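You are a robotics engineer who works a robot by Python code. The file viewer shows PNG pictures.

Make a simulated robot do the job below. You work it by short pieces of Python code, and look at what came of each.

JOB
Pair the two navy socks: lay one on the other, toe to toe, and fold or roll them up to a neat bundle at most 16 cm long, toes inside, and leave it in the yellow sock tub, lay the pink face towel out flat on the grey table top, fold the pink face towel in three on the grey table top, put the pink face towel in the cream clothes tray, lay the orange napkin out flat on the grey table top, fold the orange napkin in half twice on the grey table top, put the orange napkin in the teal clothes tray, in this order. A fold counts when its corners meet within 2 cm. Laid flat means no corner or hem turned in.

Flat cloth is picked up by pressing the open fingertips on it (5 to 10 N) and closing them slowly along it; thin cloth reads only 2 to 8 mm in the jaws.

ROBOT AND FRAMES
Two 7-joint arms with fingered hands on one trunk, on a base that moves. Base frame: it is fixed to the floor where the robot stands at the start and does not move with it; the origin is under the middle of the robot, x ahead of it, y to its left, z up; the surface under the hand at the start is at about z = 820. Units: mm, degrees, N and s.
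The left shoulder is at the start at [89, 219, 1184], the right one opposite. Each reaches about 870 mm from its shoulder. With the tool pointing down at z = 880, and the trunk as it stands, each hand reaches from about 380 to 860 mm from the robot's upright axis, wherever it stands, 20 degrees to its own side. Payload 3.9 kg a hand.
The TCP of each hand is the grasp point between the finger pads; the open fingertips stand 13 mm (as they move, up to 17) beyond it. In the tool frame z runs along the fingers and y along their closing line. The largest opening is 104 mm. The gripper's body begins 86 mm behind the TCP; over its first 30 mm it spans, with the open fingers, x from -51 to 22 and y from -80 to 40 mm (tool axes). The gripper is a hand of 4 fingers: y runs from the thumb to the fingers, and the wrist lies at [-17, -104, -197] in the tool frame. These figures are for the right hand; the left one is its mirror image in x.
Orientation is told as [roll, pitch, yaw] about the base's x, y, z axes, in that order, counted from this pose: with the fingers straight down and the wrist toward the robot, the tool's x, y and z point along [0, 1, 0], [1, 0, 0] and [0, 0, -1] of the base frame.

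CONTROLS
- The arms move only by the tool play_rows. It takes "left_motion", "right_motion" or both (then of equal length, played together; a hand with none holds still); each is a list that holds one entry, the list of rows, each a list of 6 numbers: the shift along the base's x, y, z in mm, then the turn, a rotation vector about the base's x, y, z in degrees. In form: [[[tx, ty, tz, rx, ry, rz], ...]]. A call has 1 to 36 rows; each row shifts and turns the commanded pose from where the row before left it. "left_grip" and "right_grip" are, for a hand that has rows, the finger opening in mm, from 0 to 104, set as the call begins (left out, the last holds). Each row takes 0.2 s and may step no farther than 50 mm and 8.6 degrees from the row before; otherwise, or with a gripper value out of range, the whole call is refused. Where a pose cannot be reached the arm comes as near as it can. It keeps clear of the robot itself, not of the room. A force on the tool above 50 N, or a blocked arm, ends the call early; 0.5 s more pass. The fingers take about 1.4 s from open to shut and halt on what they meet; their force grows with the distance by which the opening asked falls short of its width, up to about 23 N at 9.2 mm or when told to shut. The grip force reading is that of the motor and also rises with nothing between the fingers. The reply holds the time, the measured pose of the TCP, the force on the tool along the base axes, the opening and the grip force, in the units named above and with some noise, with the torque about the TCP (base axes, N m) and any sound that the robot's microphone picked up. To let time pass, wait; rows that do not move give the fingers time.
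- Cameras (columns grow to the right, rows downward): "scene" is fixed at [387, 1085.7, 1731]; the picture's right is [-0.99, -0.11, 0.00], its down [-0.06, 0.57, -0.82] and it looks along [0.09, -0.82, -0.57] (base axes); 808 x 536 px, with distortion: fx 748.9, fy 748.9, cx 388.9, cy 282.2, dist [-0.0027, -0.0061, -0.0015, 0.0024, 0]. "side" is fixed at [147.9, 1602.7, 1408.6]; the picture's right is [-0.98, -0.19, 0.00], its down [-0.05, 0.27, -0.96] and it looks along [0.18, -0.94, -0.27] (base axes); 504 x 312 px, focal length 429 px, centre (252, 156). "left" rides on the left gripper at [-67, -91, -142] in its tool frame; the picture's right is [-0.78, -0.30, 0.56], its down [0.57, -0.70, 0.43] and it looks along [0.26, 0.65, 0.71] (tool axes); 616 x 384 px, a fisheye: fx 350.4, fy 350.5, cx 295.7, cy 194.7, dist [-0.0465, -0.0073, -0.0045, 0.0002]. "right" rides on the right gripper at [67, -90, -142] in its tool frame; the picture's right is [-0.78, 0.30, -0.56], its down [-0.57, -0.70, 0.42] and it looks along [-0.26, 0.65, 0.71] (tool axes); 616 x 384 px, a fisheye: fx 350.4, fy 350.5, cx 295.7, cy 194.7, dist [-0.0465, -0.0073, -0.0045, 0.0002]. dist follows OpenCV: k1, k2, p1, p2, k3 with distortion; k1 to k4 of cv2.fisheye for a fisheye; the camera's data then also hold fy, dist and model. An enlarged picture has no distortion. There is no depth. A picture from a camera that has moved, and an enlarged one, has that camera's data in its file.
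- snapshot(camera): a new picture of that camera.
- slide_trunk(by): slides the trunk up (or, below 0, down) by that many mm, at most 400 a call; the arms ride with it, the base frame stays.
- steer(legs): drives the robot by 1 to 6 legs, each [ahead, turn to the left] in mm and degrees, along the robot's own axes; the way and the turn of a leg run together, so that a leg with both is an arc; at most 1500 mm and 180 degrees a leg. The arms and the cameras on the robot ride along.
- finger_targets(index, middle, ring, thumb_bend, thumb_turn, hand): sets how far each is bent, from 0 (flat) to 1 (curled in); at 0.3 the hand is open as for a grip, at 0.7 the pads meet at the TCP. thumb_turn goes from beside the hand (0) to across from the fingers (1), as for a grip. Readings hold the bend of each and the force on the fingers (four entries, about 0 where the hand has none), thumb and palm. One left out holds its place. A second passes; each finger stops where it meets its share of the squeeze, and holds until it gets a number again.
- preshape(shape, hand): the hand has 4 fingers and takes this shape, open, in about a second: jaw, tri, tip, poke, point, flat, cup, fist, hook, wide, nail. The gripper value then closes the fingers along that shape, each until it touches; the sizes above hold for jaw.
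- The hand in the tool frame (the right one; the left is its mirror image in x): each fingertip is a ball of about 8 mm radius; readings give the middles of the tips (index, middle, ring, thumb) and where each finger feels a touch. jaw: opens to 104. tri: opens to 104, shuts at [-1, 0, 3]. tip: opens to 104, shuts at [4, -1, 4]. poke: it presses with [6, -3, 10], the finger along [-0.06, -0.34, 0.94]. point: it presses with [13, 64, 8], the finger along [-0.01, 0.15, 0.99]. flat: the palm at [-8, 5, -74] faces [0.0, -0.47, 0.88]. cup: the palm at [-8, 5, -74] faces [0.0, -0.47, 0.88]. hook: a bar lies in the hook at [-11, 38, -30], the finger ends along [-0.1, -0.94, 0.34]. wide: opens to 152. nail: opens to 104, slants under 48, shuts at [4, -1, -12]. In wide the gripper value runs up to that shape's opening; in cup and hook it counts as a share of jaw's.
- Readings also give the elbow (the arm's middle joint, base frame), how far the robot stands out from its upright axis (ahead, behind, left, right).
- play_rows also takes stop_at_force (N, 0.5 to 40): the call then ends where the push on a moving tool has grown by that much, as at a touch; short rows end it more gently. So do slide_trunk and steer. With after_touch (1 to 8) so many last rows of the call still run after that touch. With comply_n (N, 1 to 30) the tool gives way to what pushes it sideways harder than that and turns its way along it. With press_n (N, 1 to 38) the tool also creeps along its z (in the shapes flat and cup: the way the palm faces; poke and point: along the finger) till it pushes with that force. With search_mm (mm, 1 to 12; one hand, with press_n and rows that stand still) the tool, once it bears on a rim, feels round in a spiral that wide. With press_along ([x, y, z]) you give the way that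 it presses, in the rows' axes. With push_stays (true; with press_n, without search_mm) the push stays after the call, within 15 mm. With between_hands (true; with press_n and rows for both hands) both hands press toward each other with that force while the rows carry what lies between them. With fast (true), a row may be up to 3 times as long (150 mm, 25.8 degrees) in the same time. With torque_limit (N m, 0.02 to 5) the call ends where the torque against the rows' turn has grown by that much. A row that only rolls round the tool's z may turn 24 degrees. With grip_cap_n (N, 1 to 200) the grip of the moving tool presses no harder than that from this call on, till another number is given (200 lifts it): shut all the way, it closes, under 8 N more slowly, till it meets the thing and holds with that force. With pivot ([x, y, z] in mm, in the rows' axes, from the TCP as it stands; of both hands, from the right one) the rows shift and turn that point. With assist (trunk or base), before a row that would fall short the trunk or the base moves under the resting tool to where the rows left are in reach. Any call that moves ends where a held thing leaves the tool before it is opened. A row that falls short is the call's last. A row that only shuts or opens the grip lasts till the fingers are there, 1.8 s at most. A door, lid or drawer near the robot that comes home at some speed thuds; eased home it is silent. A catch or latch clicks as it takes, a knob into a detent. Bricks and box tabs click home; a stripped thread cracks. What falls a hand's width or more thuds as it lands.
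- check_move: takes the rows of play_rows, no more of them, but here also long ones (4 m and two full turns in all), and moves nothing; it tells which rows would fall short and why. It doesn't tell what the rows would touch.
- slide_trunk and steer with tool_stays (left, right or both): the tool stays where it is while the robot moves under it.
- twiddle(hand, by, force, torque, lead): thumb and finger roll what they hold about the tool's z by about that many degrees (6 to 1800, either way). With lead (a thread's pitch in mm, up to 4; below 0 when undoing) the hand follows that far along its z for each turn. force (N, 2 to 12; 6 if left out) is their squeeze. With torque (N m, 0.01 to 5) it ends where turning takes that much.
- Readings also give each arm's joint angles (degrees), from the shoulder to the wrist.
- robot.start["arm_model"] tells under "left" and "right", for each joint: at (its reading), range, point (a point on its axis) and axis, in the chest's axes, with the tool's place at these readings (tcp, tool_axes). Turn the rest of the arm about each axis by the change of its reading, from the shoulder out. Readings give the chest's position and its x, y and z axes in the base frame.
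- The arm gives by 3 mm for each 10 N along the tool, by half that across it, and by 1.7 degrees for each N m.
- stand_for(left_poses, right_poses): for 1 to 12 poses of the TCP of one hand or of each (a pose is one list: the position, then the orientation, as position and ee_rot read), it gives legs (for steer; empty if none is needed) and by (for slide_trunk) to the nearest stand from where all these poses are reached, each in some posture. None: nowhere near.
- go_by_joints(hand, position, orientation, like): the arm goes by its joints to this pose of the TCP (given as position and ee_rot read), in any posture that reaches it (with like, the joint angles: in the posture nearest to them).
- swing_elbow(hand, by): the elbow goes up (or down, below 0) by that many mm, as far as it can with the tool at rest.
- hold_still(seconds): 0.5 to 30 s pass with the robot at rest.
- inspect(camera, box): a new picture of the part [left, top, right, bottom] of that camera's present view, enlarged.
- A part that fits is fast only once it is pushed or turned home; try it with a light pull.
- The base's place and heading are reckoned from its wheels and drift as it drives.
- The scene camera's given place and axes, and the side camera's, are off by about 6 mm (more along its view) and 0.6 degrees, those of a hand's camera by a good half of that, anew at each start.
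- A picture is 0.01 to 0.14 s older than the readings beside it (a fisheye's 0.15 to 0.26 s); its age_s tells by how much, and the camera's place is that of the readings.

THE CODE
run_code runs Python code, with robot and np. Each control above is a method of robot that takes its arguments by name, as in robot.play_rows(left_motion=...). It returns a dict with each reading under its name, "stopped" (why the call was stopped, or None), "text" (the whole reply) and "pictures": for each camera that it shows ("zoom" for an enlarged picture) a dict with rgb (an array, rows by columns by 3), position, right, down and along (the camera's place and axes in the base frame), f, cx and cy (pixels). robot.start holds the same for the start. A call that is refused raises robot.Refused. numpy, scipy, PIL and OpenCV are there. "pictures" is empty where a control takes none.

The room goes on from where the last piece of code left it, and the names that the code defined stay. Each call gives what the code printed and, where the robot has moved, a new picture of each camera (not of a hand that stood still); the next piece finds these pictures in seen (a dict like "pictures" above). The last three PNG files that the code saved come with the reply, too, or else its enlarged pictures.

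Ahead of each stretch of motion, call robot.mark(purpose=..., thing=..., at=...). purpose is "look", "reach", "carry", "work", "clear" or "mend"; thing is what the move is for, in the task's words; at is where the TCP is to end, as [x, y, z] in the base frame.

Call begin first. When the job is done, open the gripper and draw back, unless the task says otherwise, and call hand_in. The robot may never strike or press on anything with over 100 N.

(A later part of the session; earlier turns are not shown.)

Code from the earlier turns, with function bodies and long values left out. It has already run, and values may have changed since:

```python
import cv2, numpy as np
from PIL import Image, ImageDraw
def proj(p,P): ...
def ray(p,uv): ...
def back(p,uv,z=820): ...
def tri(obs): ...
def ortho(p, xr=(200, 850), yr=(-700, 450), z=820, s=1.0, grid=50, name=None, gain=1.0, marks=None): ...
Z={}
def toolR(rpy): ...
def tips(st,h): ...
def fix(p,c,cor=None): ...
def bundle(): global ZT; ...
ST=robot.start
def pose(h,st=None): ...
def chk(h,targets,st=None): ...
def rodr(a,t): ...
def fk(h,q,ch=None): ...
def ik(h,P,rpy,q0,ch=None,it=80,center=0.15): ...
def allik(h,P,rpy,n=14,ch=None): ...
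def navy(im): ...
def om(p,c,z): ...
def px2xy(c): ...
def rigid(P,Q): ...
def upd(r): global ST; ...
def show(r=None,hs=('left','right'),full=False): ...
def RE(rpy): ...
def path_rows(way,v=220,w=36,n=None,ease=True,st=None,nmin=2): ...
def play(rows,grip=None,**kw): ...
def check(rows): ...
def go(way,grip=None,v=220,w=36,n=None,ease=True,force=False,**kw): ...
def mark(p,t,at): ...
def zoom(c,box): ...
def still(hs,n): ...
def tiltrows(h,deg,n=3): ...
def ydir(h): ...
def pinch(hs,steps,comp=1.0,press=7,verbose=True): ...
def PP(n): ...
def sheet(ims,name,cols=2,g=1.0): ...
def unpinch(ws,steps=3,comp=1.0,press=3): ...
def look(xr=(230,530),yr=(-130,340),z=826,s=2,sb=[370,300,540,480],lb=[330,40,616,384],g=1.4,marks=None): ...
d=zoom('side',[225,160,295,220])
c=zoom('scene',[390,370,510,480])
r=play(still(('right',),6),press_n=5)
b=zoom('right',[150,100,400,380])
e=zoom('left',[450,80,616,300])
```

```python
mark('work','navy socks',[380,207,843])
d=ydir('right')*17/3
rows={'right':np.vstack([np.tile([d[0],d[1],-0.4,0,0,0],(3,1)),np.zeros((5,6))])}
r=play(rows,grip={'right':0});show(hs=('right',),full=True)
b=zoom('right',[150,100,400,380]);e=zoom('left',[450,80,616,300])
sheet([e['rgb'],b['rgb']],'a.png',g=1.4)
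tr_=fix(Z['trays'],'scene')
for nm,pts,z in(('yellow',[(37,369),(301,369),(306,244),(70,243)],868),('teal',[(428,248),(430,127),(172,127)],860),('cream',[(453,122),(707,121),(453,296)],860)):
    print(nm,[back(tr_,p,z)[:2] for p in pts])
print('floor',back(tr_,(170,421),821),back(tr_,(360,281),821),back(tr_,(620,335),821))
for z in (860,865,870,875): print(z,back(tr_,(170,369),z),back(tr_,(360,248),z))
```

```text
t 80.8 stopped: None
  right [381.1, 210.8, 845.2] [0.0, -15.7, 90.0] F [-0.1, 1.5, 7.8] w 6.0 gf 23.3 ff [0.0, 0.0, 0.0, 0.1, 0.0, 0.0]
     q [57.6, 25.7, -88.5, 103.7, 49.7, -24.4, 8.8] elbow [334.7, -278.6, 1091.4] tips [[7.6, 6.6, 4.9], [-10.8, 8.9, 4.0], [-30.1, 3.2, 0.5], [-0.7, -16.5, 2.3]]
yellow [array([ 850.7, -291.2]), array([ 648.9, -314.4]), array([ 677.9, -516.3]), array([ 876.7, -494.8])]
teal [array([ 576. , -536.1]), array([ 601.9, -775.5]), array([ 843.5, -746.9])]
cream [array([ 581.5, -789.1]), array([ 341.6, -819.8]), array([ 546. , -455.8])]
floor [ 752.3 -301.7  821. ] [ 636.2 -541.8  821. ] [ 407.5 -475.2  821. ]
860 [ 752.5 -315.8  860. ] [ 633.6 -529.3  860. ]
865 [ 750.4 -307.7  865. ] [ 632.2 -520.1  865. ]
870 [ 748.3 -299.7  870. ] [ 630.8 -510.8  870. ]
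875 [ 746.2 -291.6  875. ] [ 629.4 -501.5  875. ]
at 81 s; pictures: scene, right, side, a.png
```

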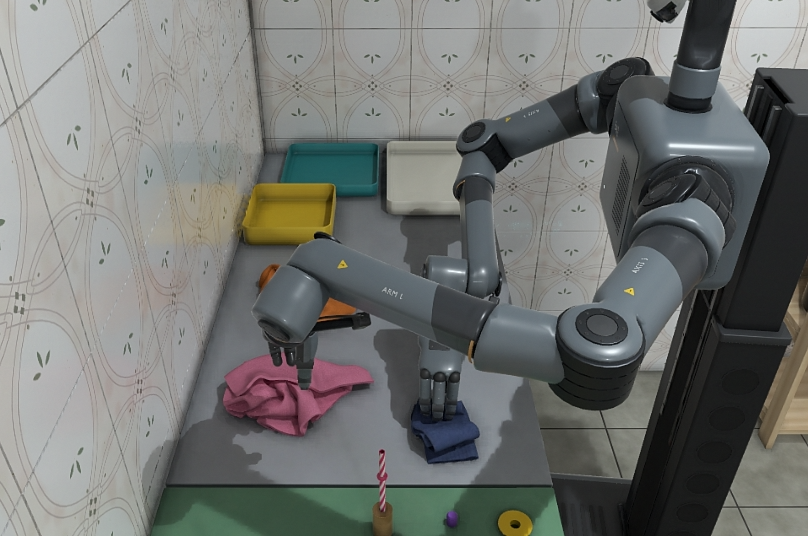

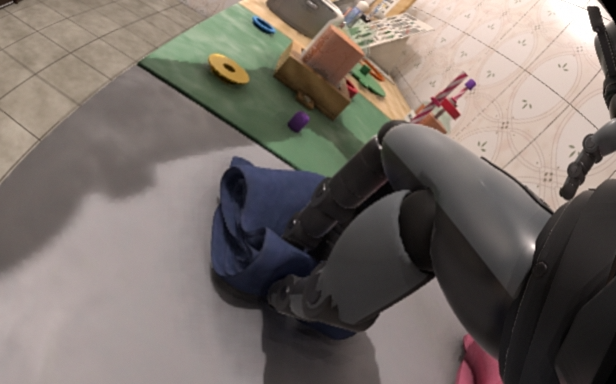

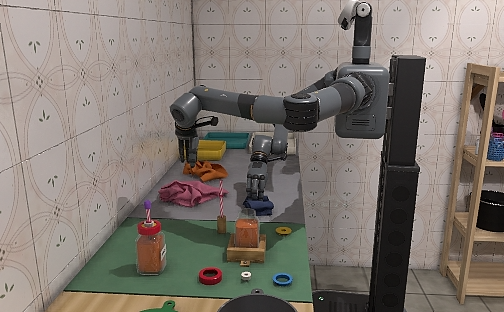

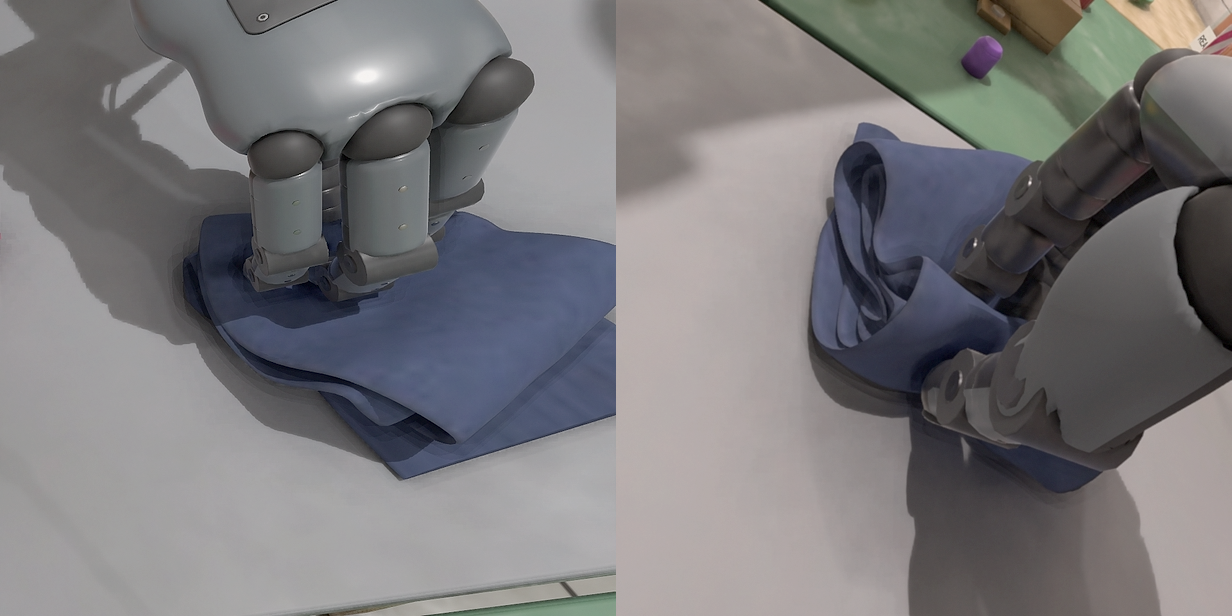

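```python
mark('carry','navy socks',[720,-409,845])
r=go({'right':[((381,218,875),(0,-16,90)),((384,235,935),(0,-20,88)),((420,170,985),(0,-25,75))]},v=130);show(hs=('right',),full=True)
b=zoom('right',[130,100,400,380]);e=zoom('left',[430,0,616,250]);d=zoom('side',[210,135,300,215])
sheet([e['rgb'],b['rgb'],d['rgb']],'a.png',g=1.4)
```

```text
t 83.3 stopped: None
  right [418.3, 169.0, 981.7] [0.1, -24.3, 74.7] F [-0.1, -0.3, 0.0] w 0.0 gf 23.3 ff [0.0, 0.0, 0.0, 0.0, 0.0, 0.1]
     q [49.4, 37.8, -71.3, 122.8, 34.9, -35.2, 26.5] elbow [306.5, -345.1, 1090.5] tips [[7.3, 5.6, 5.5], [-11.5, 8.0, 4.9], [-30.0, 1.7, 1.3], [-2.4, -13.2, 2.9]]
at 83 s; pictures: scene, right, side, a.png
```

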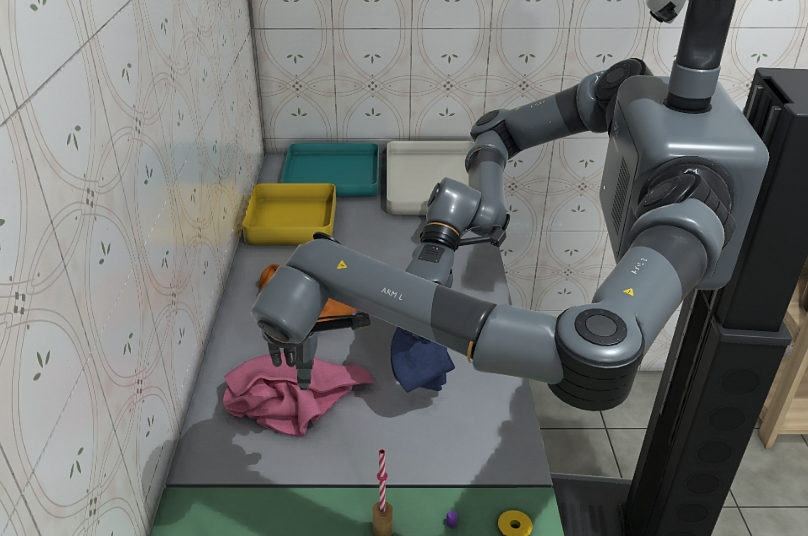

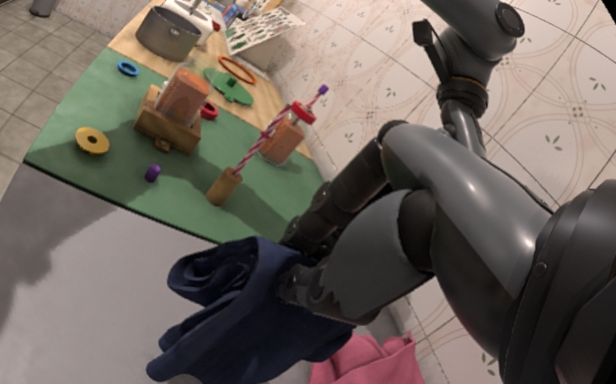

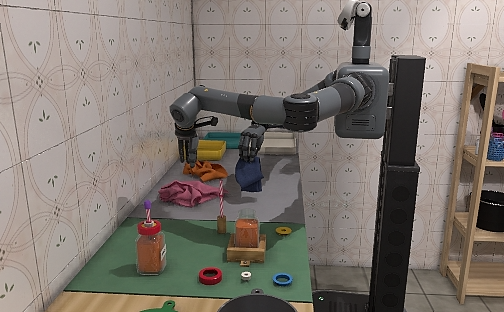

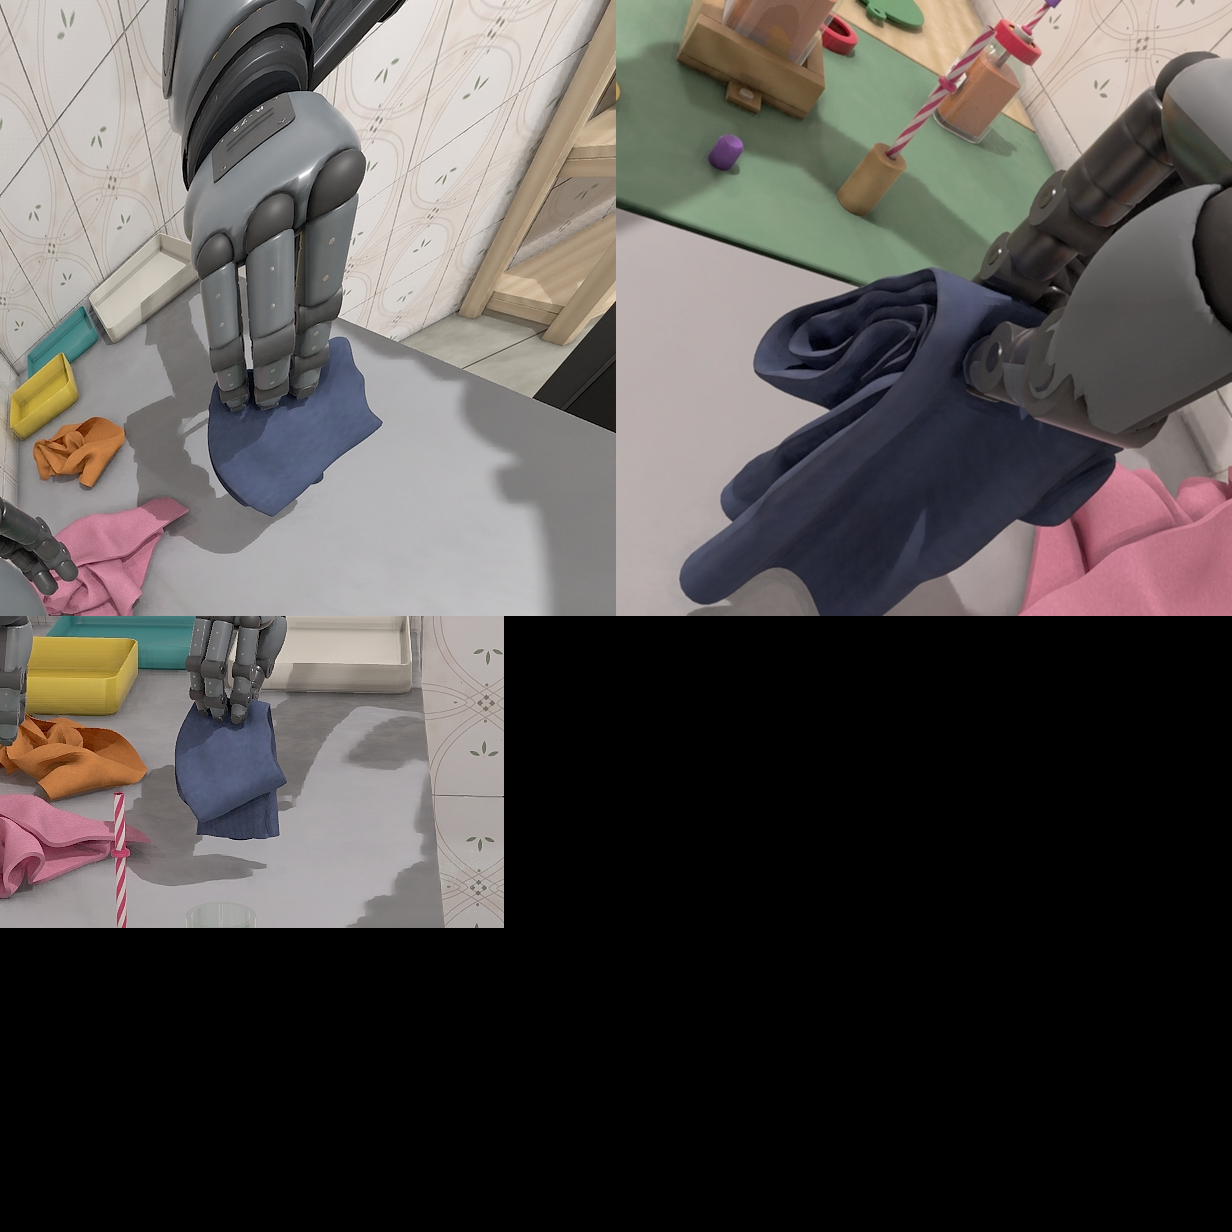

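```python
ty=lambda x:-404+(x-764)*0.114
w1=[((600,-150,1015),(0,-28,35)),((790,-385,1000),(0,-32,6)),((830,ty(830),950),(0,-32,3))]
w2=[((815,ty(815),918),(0,-28,4)),((772,ty(772),882),(0,-20,6)),((726,ty(726),851),(0,-13,6.5))]
rows=path_rows({'right':w1+w2},v=200);print(check(rows))
rows=path_rows({'right':w1},v=200);ok,t=check(rows)
if ok:
    r=play(rows);show(hs=('right',),full=True)
    b=zoom('right',[100,100,400,384]);c=zoom('scene',[215,130,365,260]);d=zoom('side',[170,100,260,170])
    sheet([b['rgb'],c['rgb'],d['rgb']],'a.png',g=1.3)
```

```text
(True, 'every row is in reach\nright fingertips at the last pose, as now bent (base frame): [[732.0, -402.0, 847.0], [736.0, -420.0, 847.0], [732.0, -439.0, 850.0], [715.0, -413.0, 845.0]]')
t 89.5 stopped: None
  right [830.6, -397.8, 948.4] [0.3, -32.1, 3.1] F [0.0, -0.2, -0.2] w 0.0 gf 22.9 ff [0.1, 0.1, 0.2, 0.1, 0.0, 0.0]
     q [48.9, 47.6, -50.6, 50.4, 42.2, -8.1, 30.7] elbow [295.4, -388.7, 1120.1] tips [[6.9, 3.7, 3.7], [-10.4, 8.9, 5.4], [-31.6, 2.6, 0.6], [-6.2, -12.7, 2.6]]
at 90 s; pictures: scene, right, side, a.png
```

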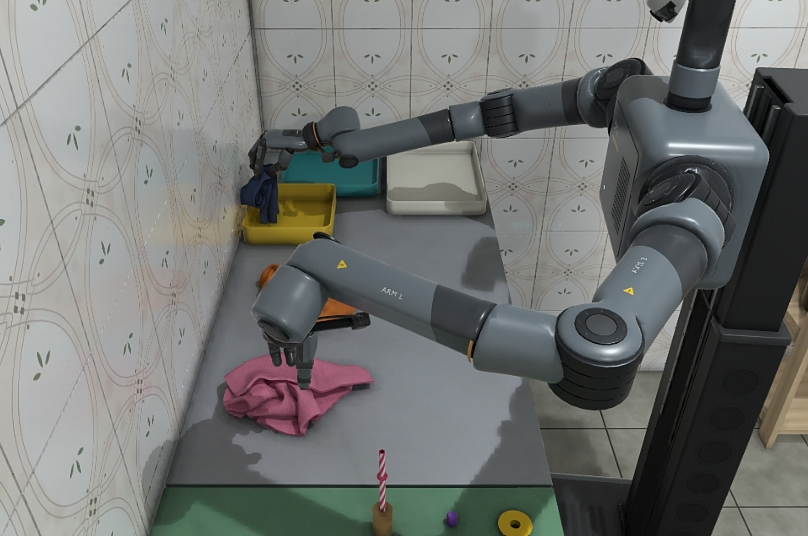

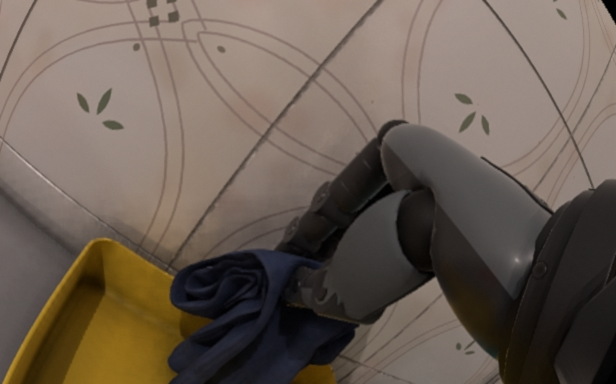

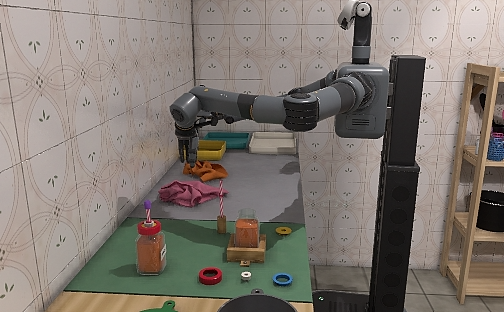

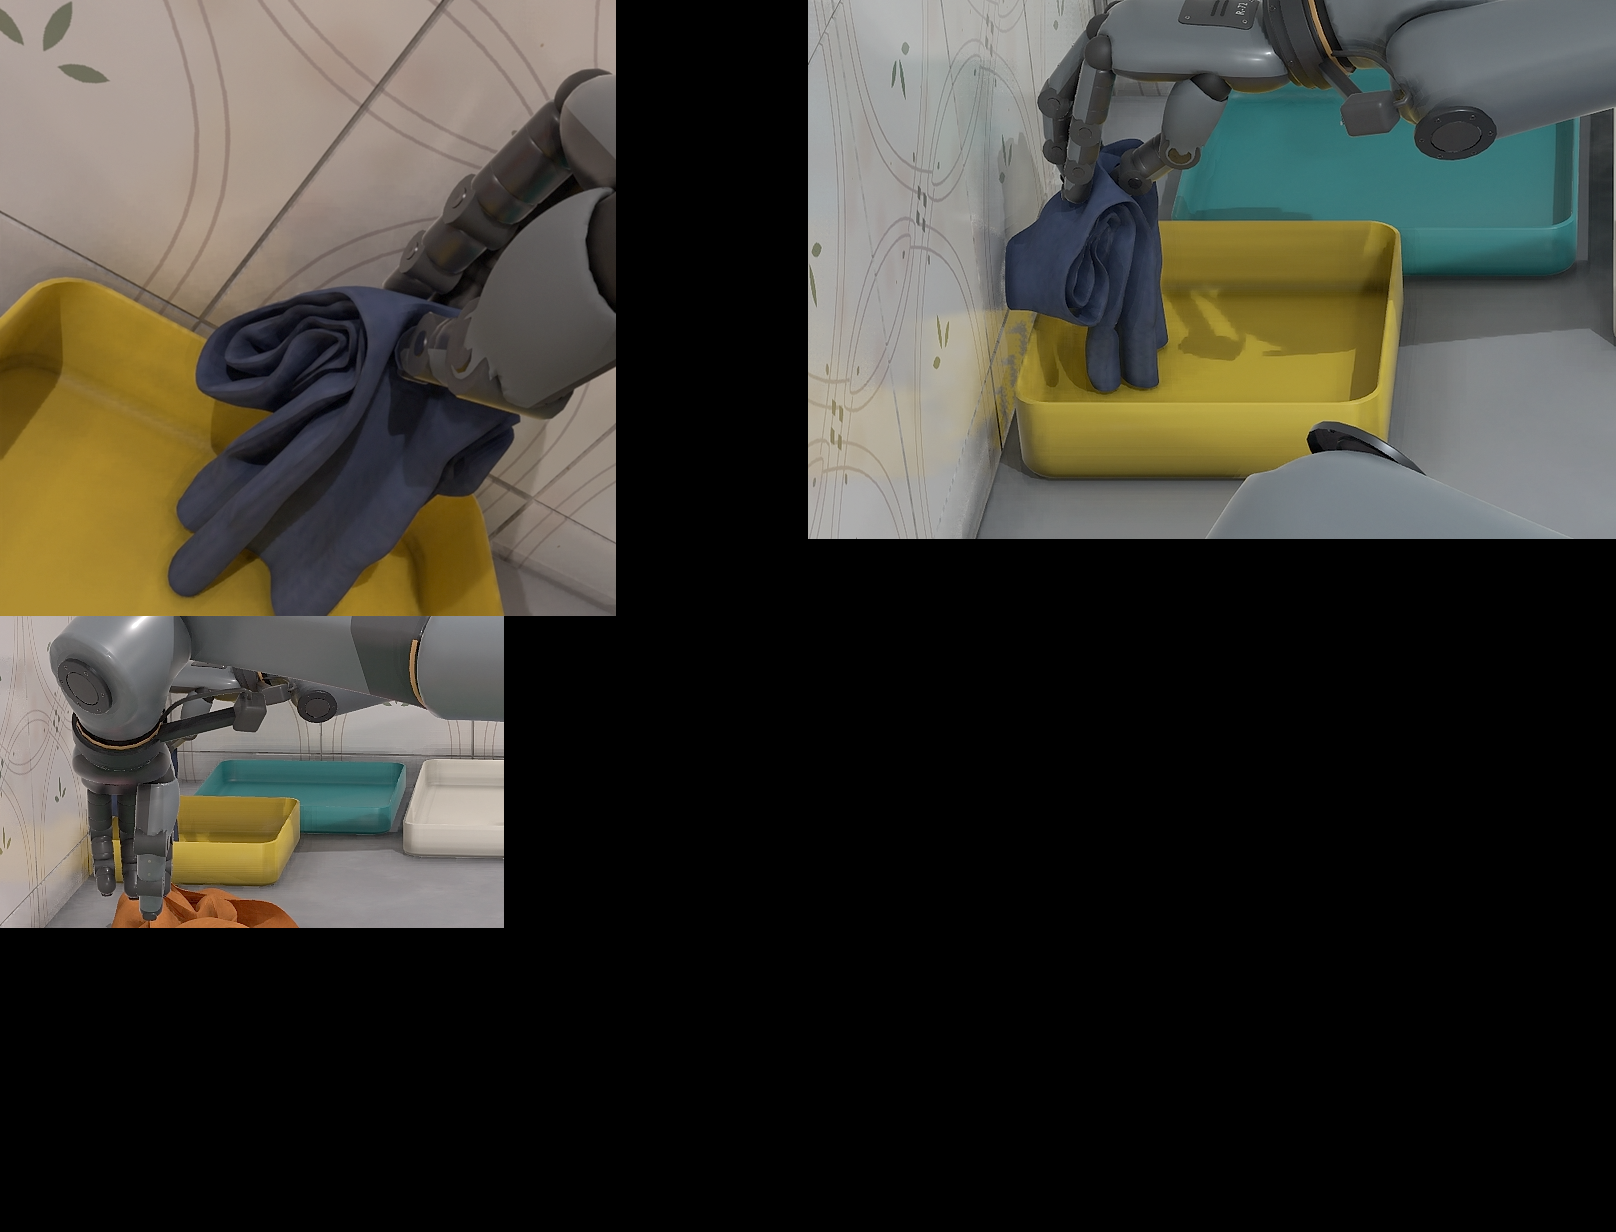

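```python
w2=[((822,ty(822),932),(0,-30,4)),((790,ty(790),912),(0,-26,5)),((748,ty(748),882),(0,-19,6)),((718,ty(718),850),(0,-12,6.5))]
r=go({'right':w2},v=90);show(hs=('right',),full=True)
b=zoom('right',[100,100,400,384]);c=zoom('scene',[215,130,365,260])
sheet([b['rgb'],c['rgb']],'a.png',g=1.3)
```

```text
t 92.5 stopped: None
  right [719.6, -409.7, 853.7] [-0.3, -12.5, 6.4] F [0.9, 0.2, 4.7] w 0.0 gf 23.2 ff [0.0, 0.1, 0.0, 0.0, 0.1, 0.0]
     q [43.1, 62.8, -62.6, 71.1, 56.7, -18.9, 28.3] elbow [246.3, -446.8, 1142.7] tips [[7.3, 3.5, 4.2], [-10.0, 8.5, 5.3], [-31.6, 2.6, 0.6], [-6.2, -14.3, 2.9]]
at 93 s; pictures: scene, right, side, a.png
```

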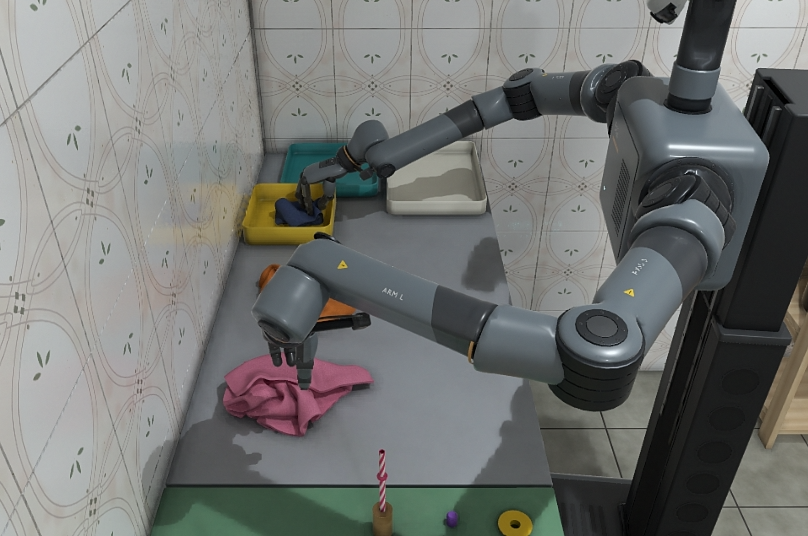

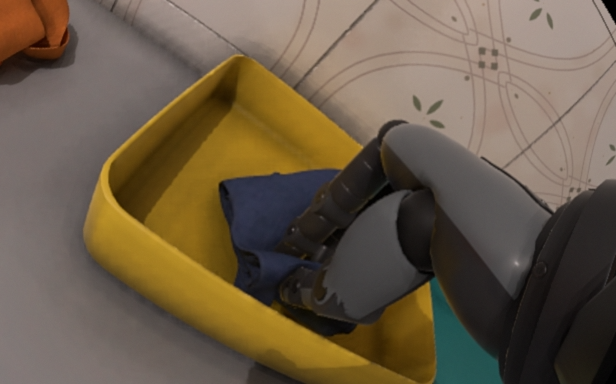

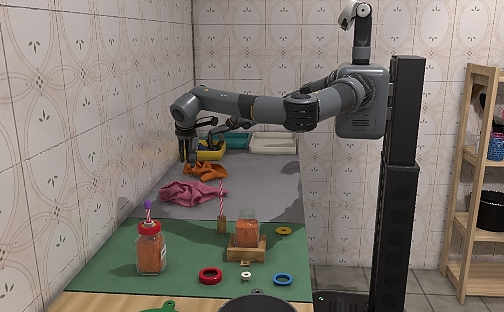

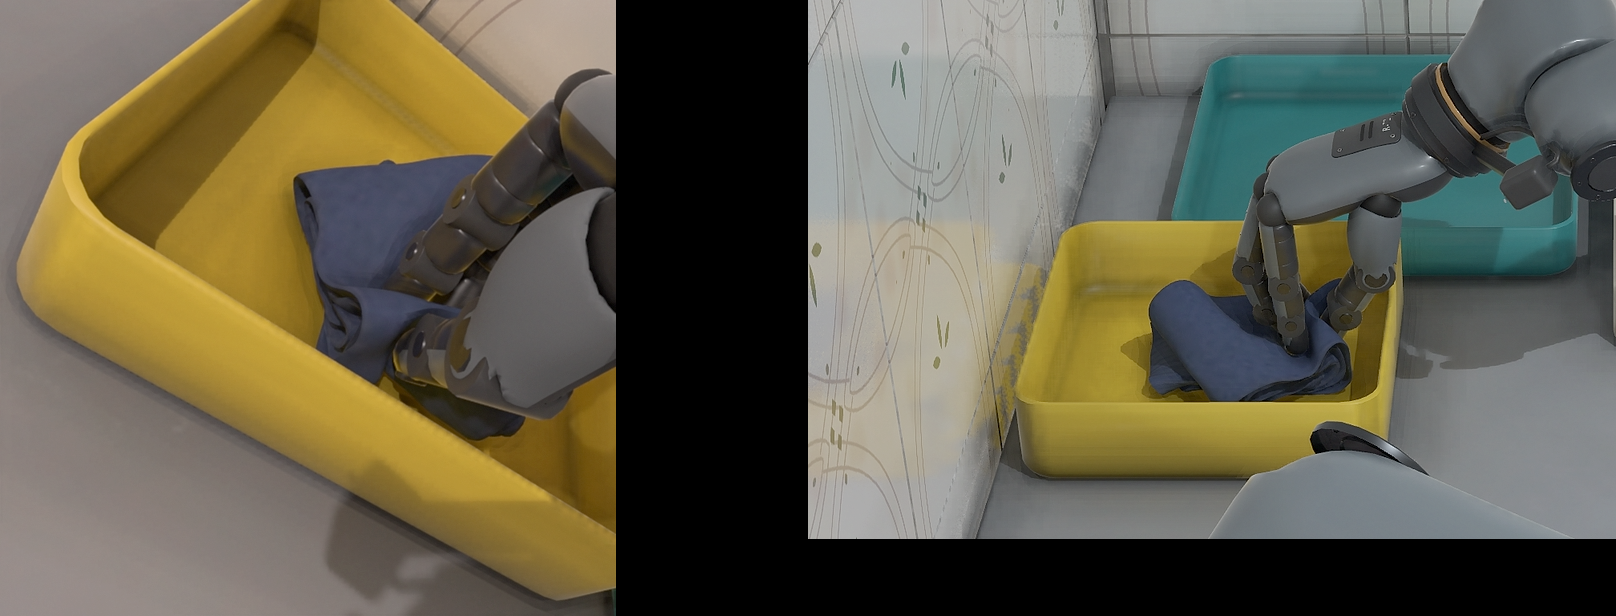

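```python
mark('clear','navy socks',[690,-370,960])
r=go({'right':[((726,-409,860),(0,-12,6.5)),((728,-408,905),(0,-12,7)),((695,-372,960),(0,-8,15))]},grip={'right':34},v=110);show(hs=('right',),full=True)
b=zoom('right',[100,130,400,384]);c=zoom('scene',[235,165,345,255])
ortho(fix(c,'scene'),z=845,name='o_s.png',xr=(630,900),yr=(-540,-270),s=2,gain=1.3)
sheet([b['rgb'],c['rgb']],'a.png',g=1.3)
```

```text
t 94.6 stopped: None
  right [693.2, -371.7, 957.5] [-0.2, -7.5, 15.2] F [0.9, 0.3, 0.7] w 35.4 gf 0.0 ff [0.0, 0.1, 0.1, 0.0, 0.0, 0.0]
     q [52.0, 76.1, -62.9, 89.0, 75.7, -32.4, 15.9] elbow [228.8, -473.0, 1209.4] tips [[9.2, 24.6, 4.4], [-11.5, 24.9, 4.2], [-32.0, 25.1, 0.8], [-0.6, -26.4, 2.9]]
at 95 s; pictures: scene, right, side, o_s.png, a.png
```

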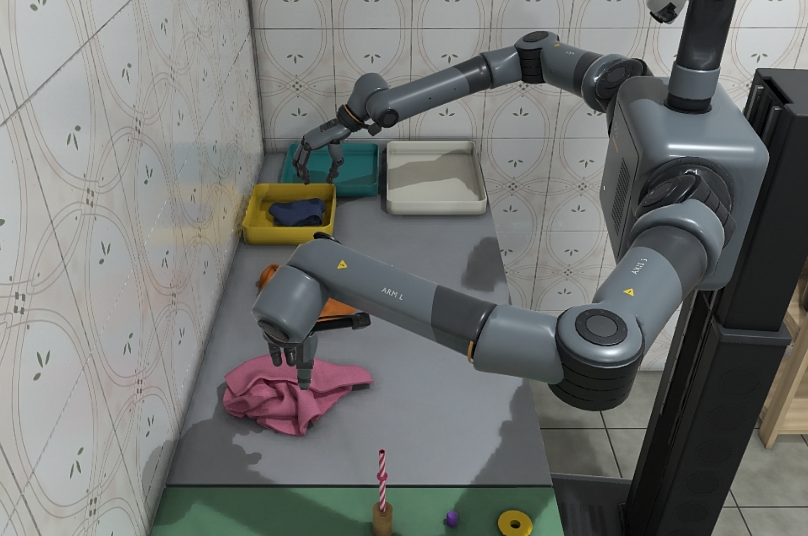

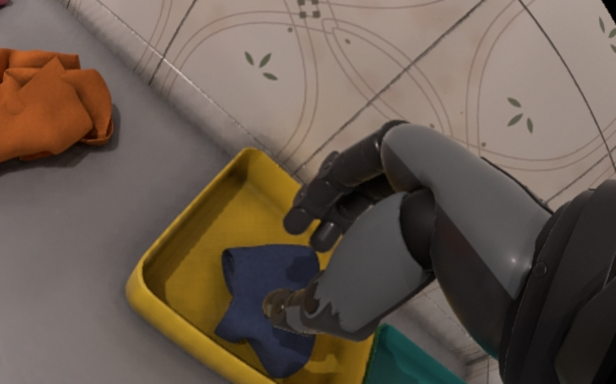

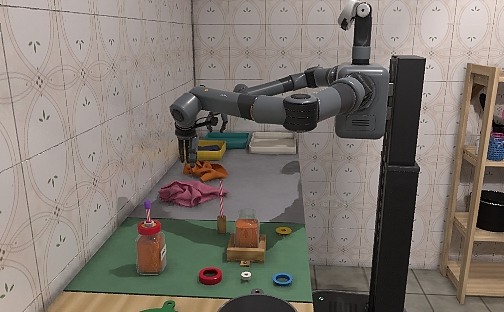

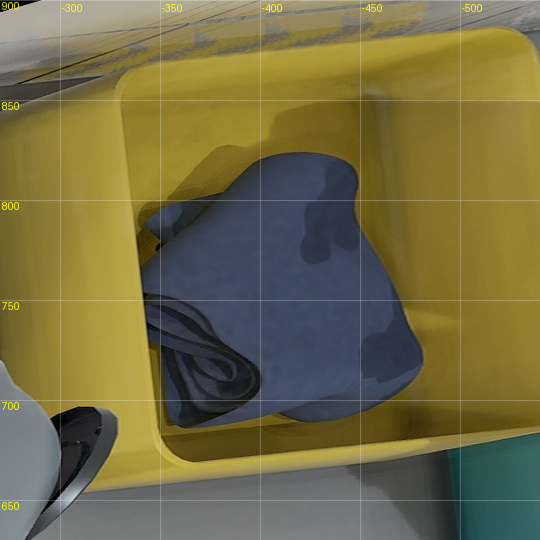

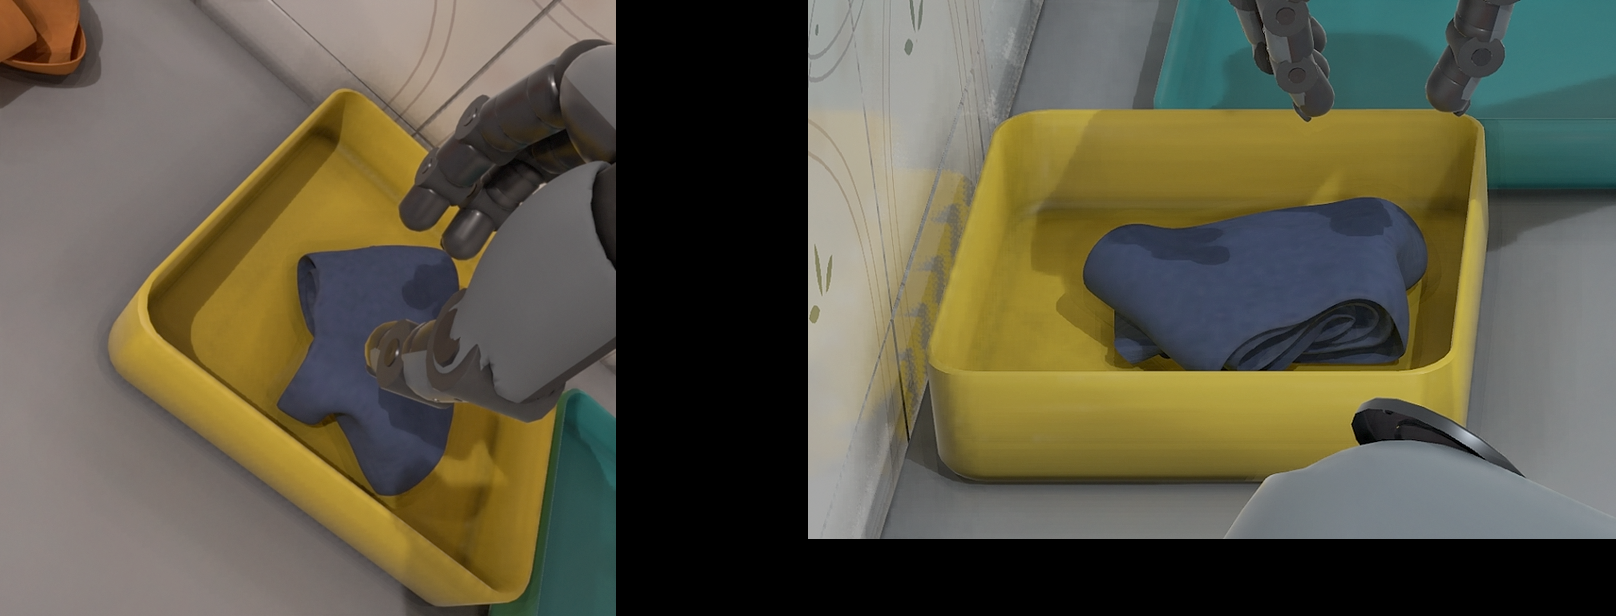

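```python
T={}
T['l']=zoom('left',[240,100,470,320]);T['s']=zoom('scene',[205,335,385,450]);T['d']=zoom('side',[152,168,236,218]);T['r']=zoom('right',[0,0,140,170])
Image.fromarray(T['l']['rgb']).resize((1232,1232),Image.LANCZOS).save('a.png');Image.fromarray(T['d']['rgb']).resize((1008,624),Image.LANCZOS).save('b.png');Image.fromarray(T['r']['rgb']).save('c.png')
```

```text
at 95 s; pictures: a.png, b.png, c.png
```

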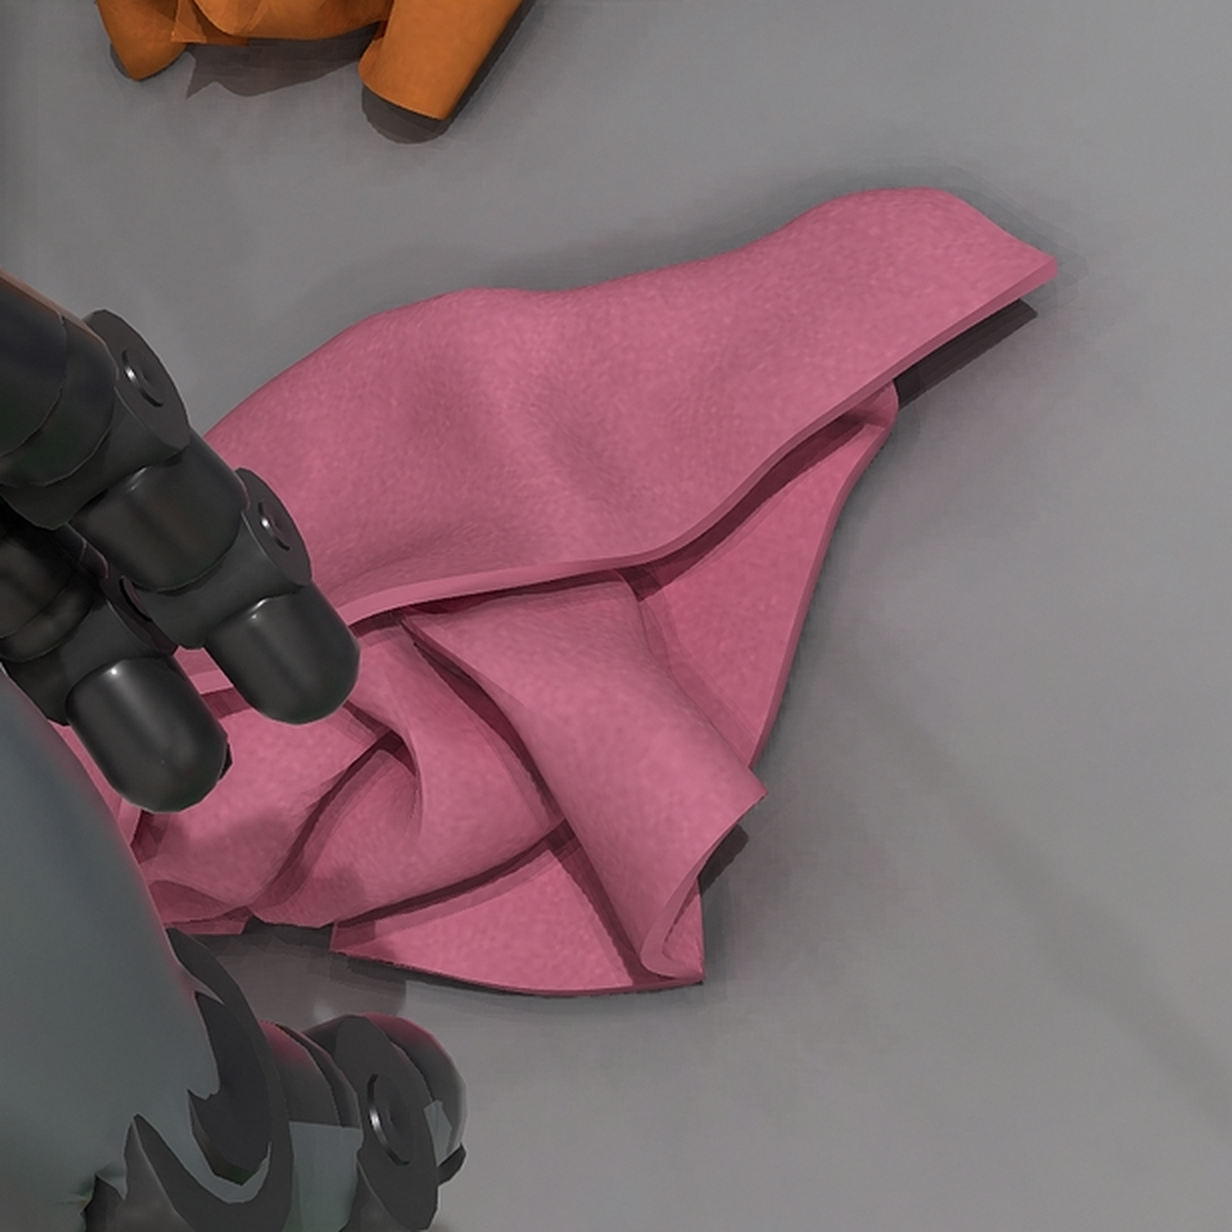

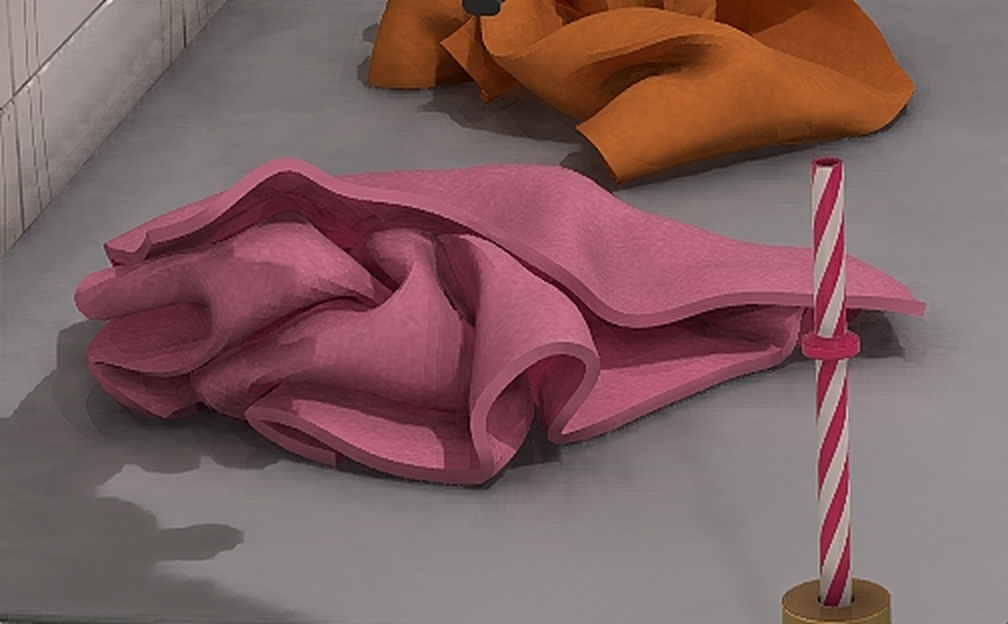

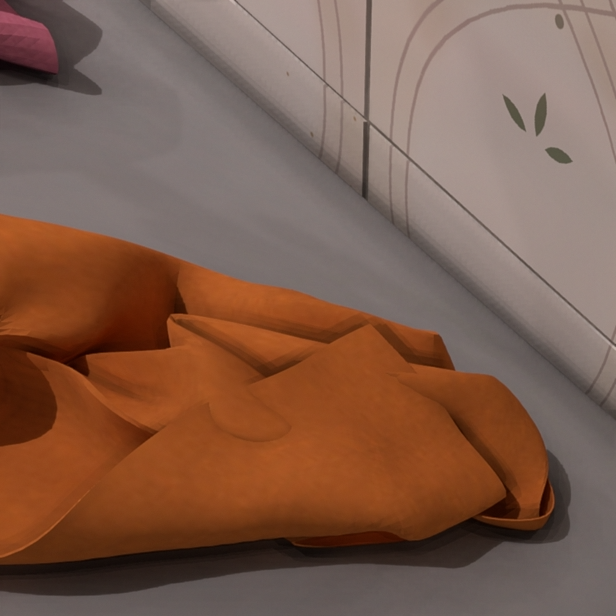

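```python
T['s2']=zoom('scene',[212,355,292,420]);T['d2']=zoom('side',[152,175,192,205])
sheet([T['s']['rgb'],T['s2']['rgb'],cv2.resize(T['d2']['rgb'],(808,500),interpolation=cv2.INTER_CUBIC)],'a.png',g=1.2)
ortho(fix(T['l'],'left'),z=860,name='o_l.png',xr=(480,820),yr=(60,340),s=2.5,gain=1.2)
ortho(fix(T['s'],'scene'),z=860,name='o_s.png',xr=(480,820),yr=(60,340),s=2.5,gain=1.2)
s5=fix(Z['s5'],'scene');dd=fix(T['d'],'side')
H_=[]
for a,b in[((731,208),(925,303)),((500,252),(630,316)),((262,187),(287,160)),((163,266),(125,252)),((112,195),(105,243))]:
    X,e=tri([(s5,a),(dd,(b[0]/2,b[1]/2))]);print(X,np.round(e,1));H_.append(X)
print([np.linalg.norm(H_[i+1]-H_[i]) for i in range(4)])
```

```text
[505.4 137.5 838.5] [0.1 0.1]
[593.5 175.5 841.2] [3.7 3.7]
[684.3 210.4 898.6] [0.7 0.7]
[722.6 238.  876.7] [3.9 3.9]
[760.5 174.2 853.6] [0.1 0.1]
[np.float64(95.94276661114675), np.float64(112.93068457146494), np.float64(52.02369452781269), np.float64(77.6821358003983)]
at 95 s; pictures: a.png, o_l.png, o_s.png
```

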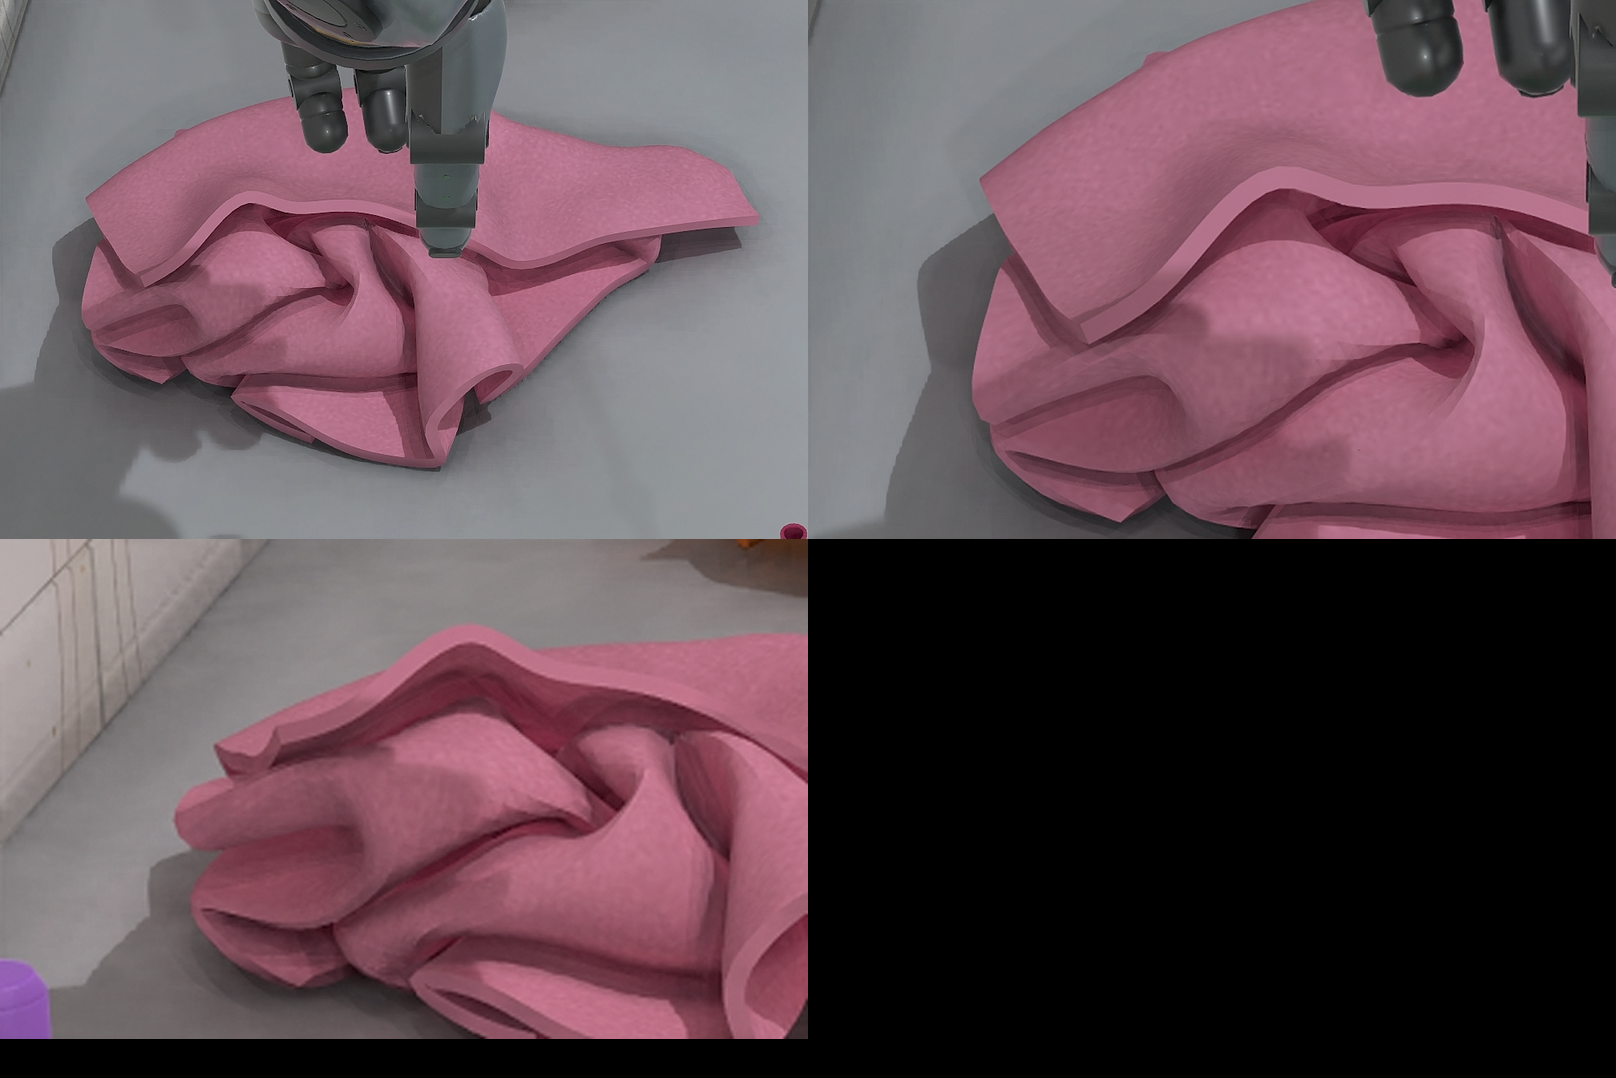

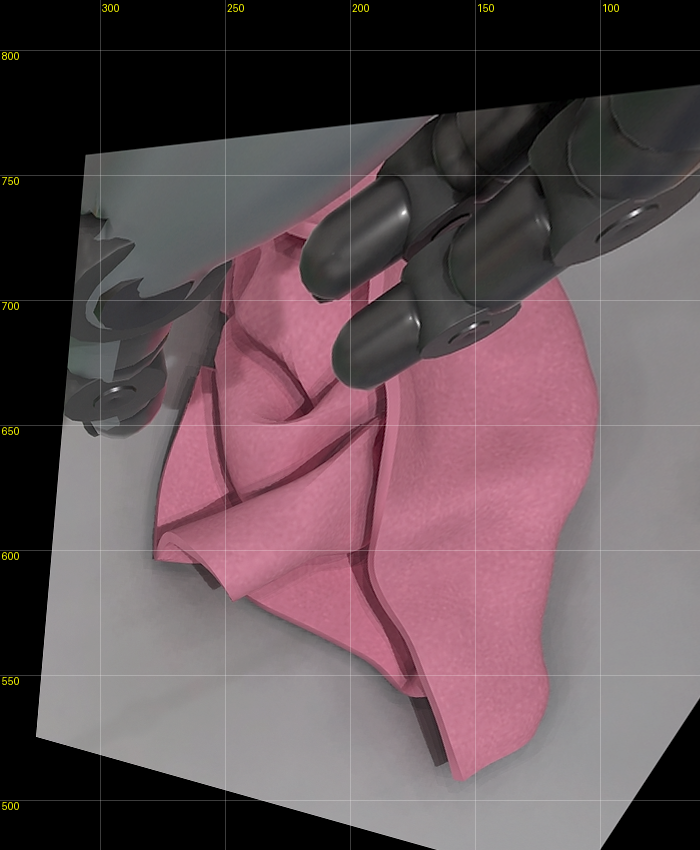

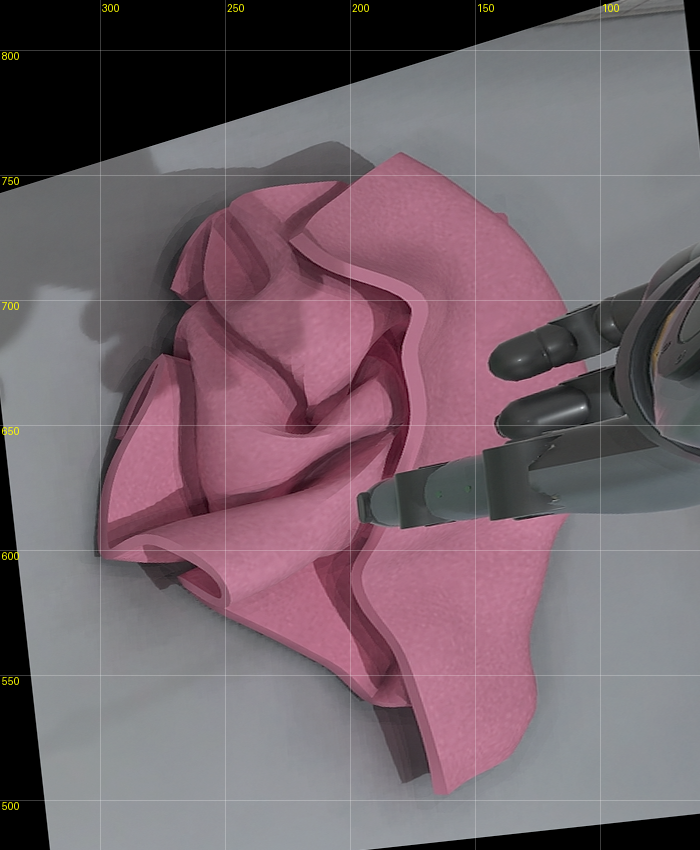

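```python
mark('reach','pink face towel',[516,133,838])
way={'right':[((590,-150,985),(0,-10,18)),((515,90,915),(0,-12,10)),((514,131,866),(0,-12,8))],
     'left':[((640,290,985),(0,-12,-76)),((708,250,935),(0,-27,-87)),((716,236,910),(0,-30,-90))]}
rows=path_rows(way,v=220);print(check(rows))
q,e,mg,Ps=ik('left',(716,215,880),(0,-30,-90),ST['left_joint angles'],np.array(ST['chest position']),center=0);print(q,e,Ps[3],Ps[5])
```

```text
(False, 'left hand would fall short: row 12, 13, 14, 15, 16, 17 (row 12: the arm is stretched; short by 8.0 mm and 1.0 degrees; no clear posture reaches the last pose from here; it does with the base 100.0 mm ahead and 0.0 to the left and the trunk moved by -150.0; with assist the robot looks for a place from which the rows are in reach)\nleft fingertips at the last pose, as now bent (base frame): [[708.0, 212.0, 918.0], [728.0, 212.0, 918.0], [749.0, 214.0, 922.0], [716.0, 258.0, 894.0]]\nright fingertips at the last pose, as now bent (base frame): [[538.0, 144.0, 867.0], [540.0, 124.0, 867.0], [543.0, 103.0, 870.0], [489.0, 128.0, 857.0]]')
[ 59.3  26.8  -3.8  23.2  90.3 -96.7 -98.1] 70.10575634265913 [ 349.4  299.9 1134.3] [ 672.   391.2 1024.1]
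at 95 s; pictures: scene, side
```

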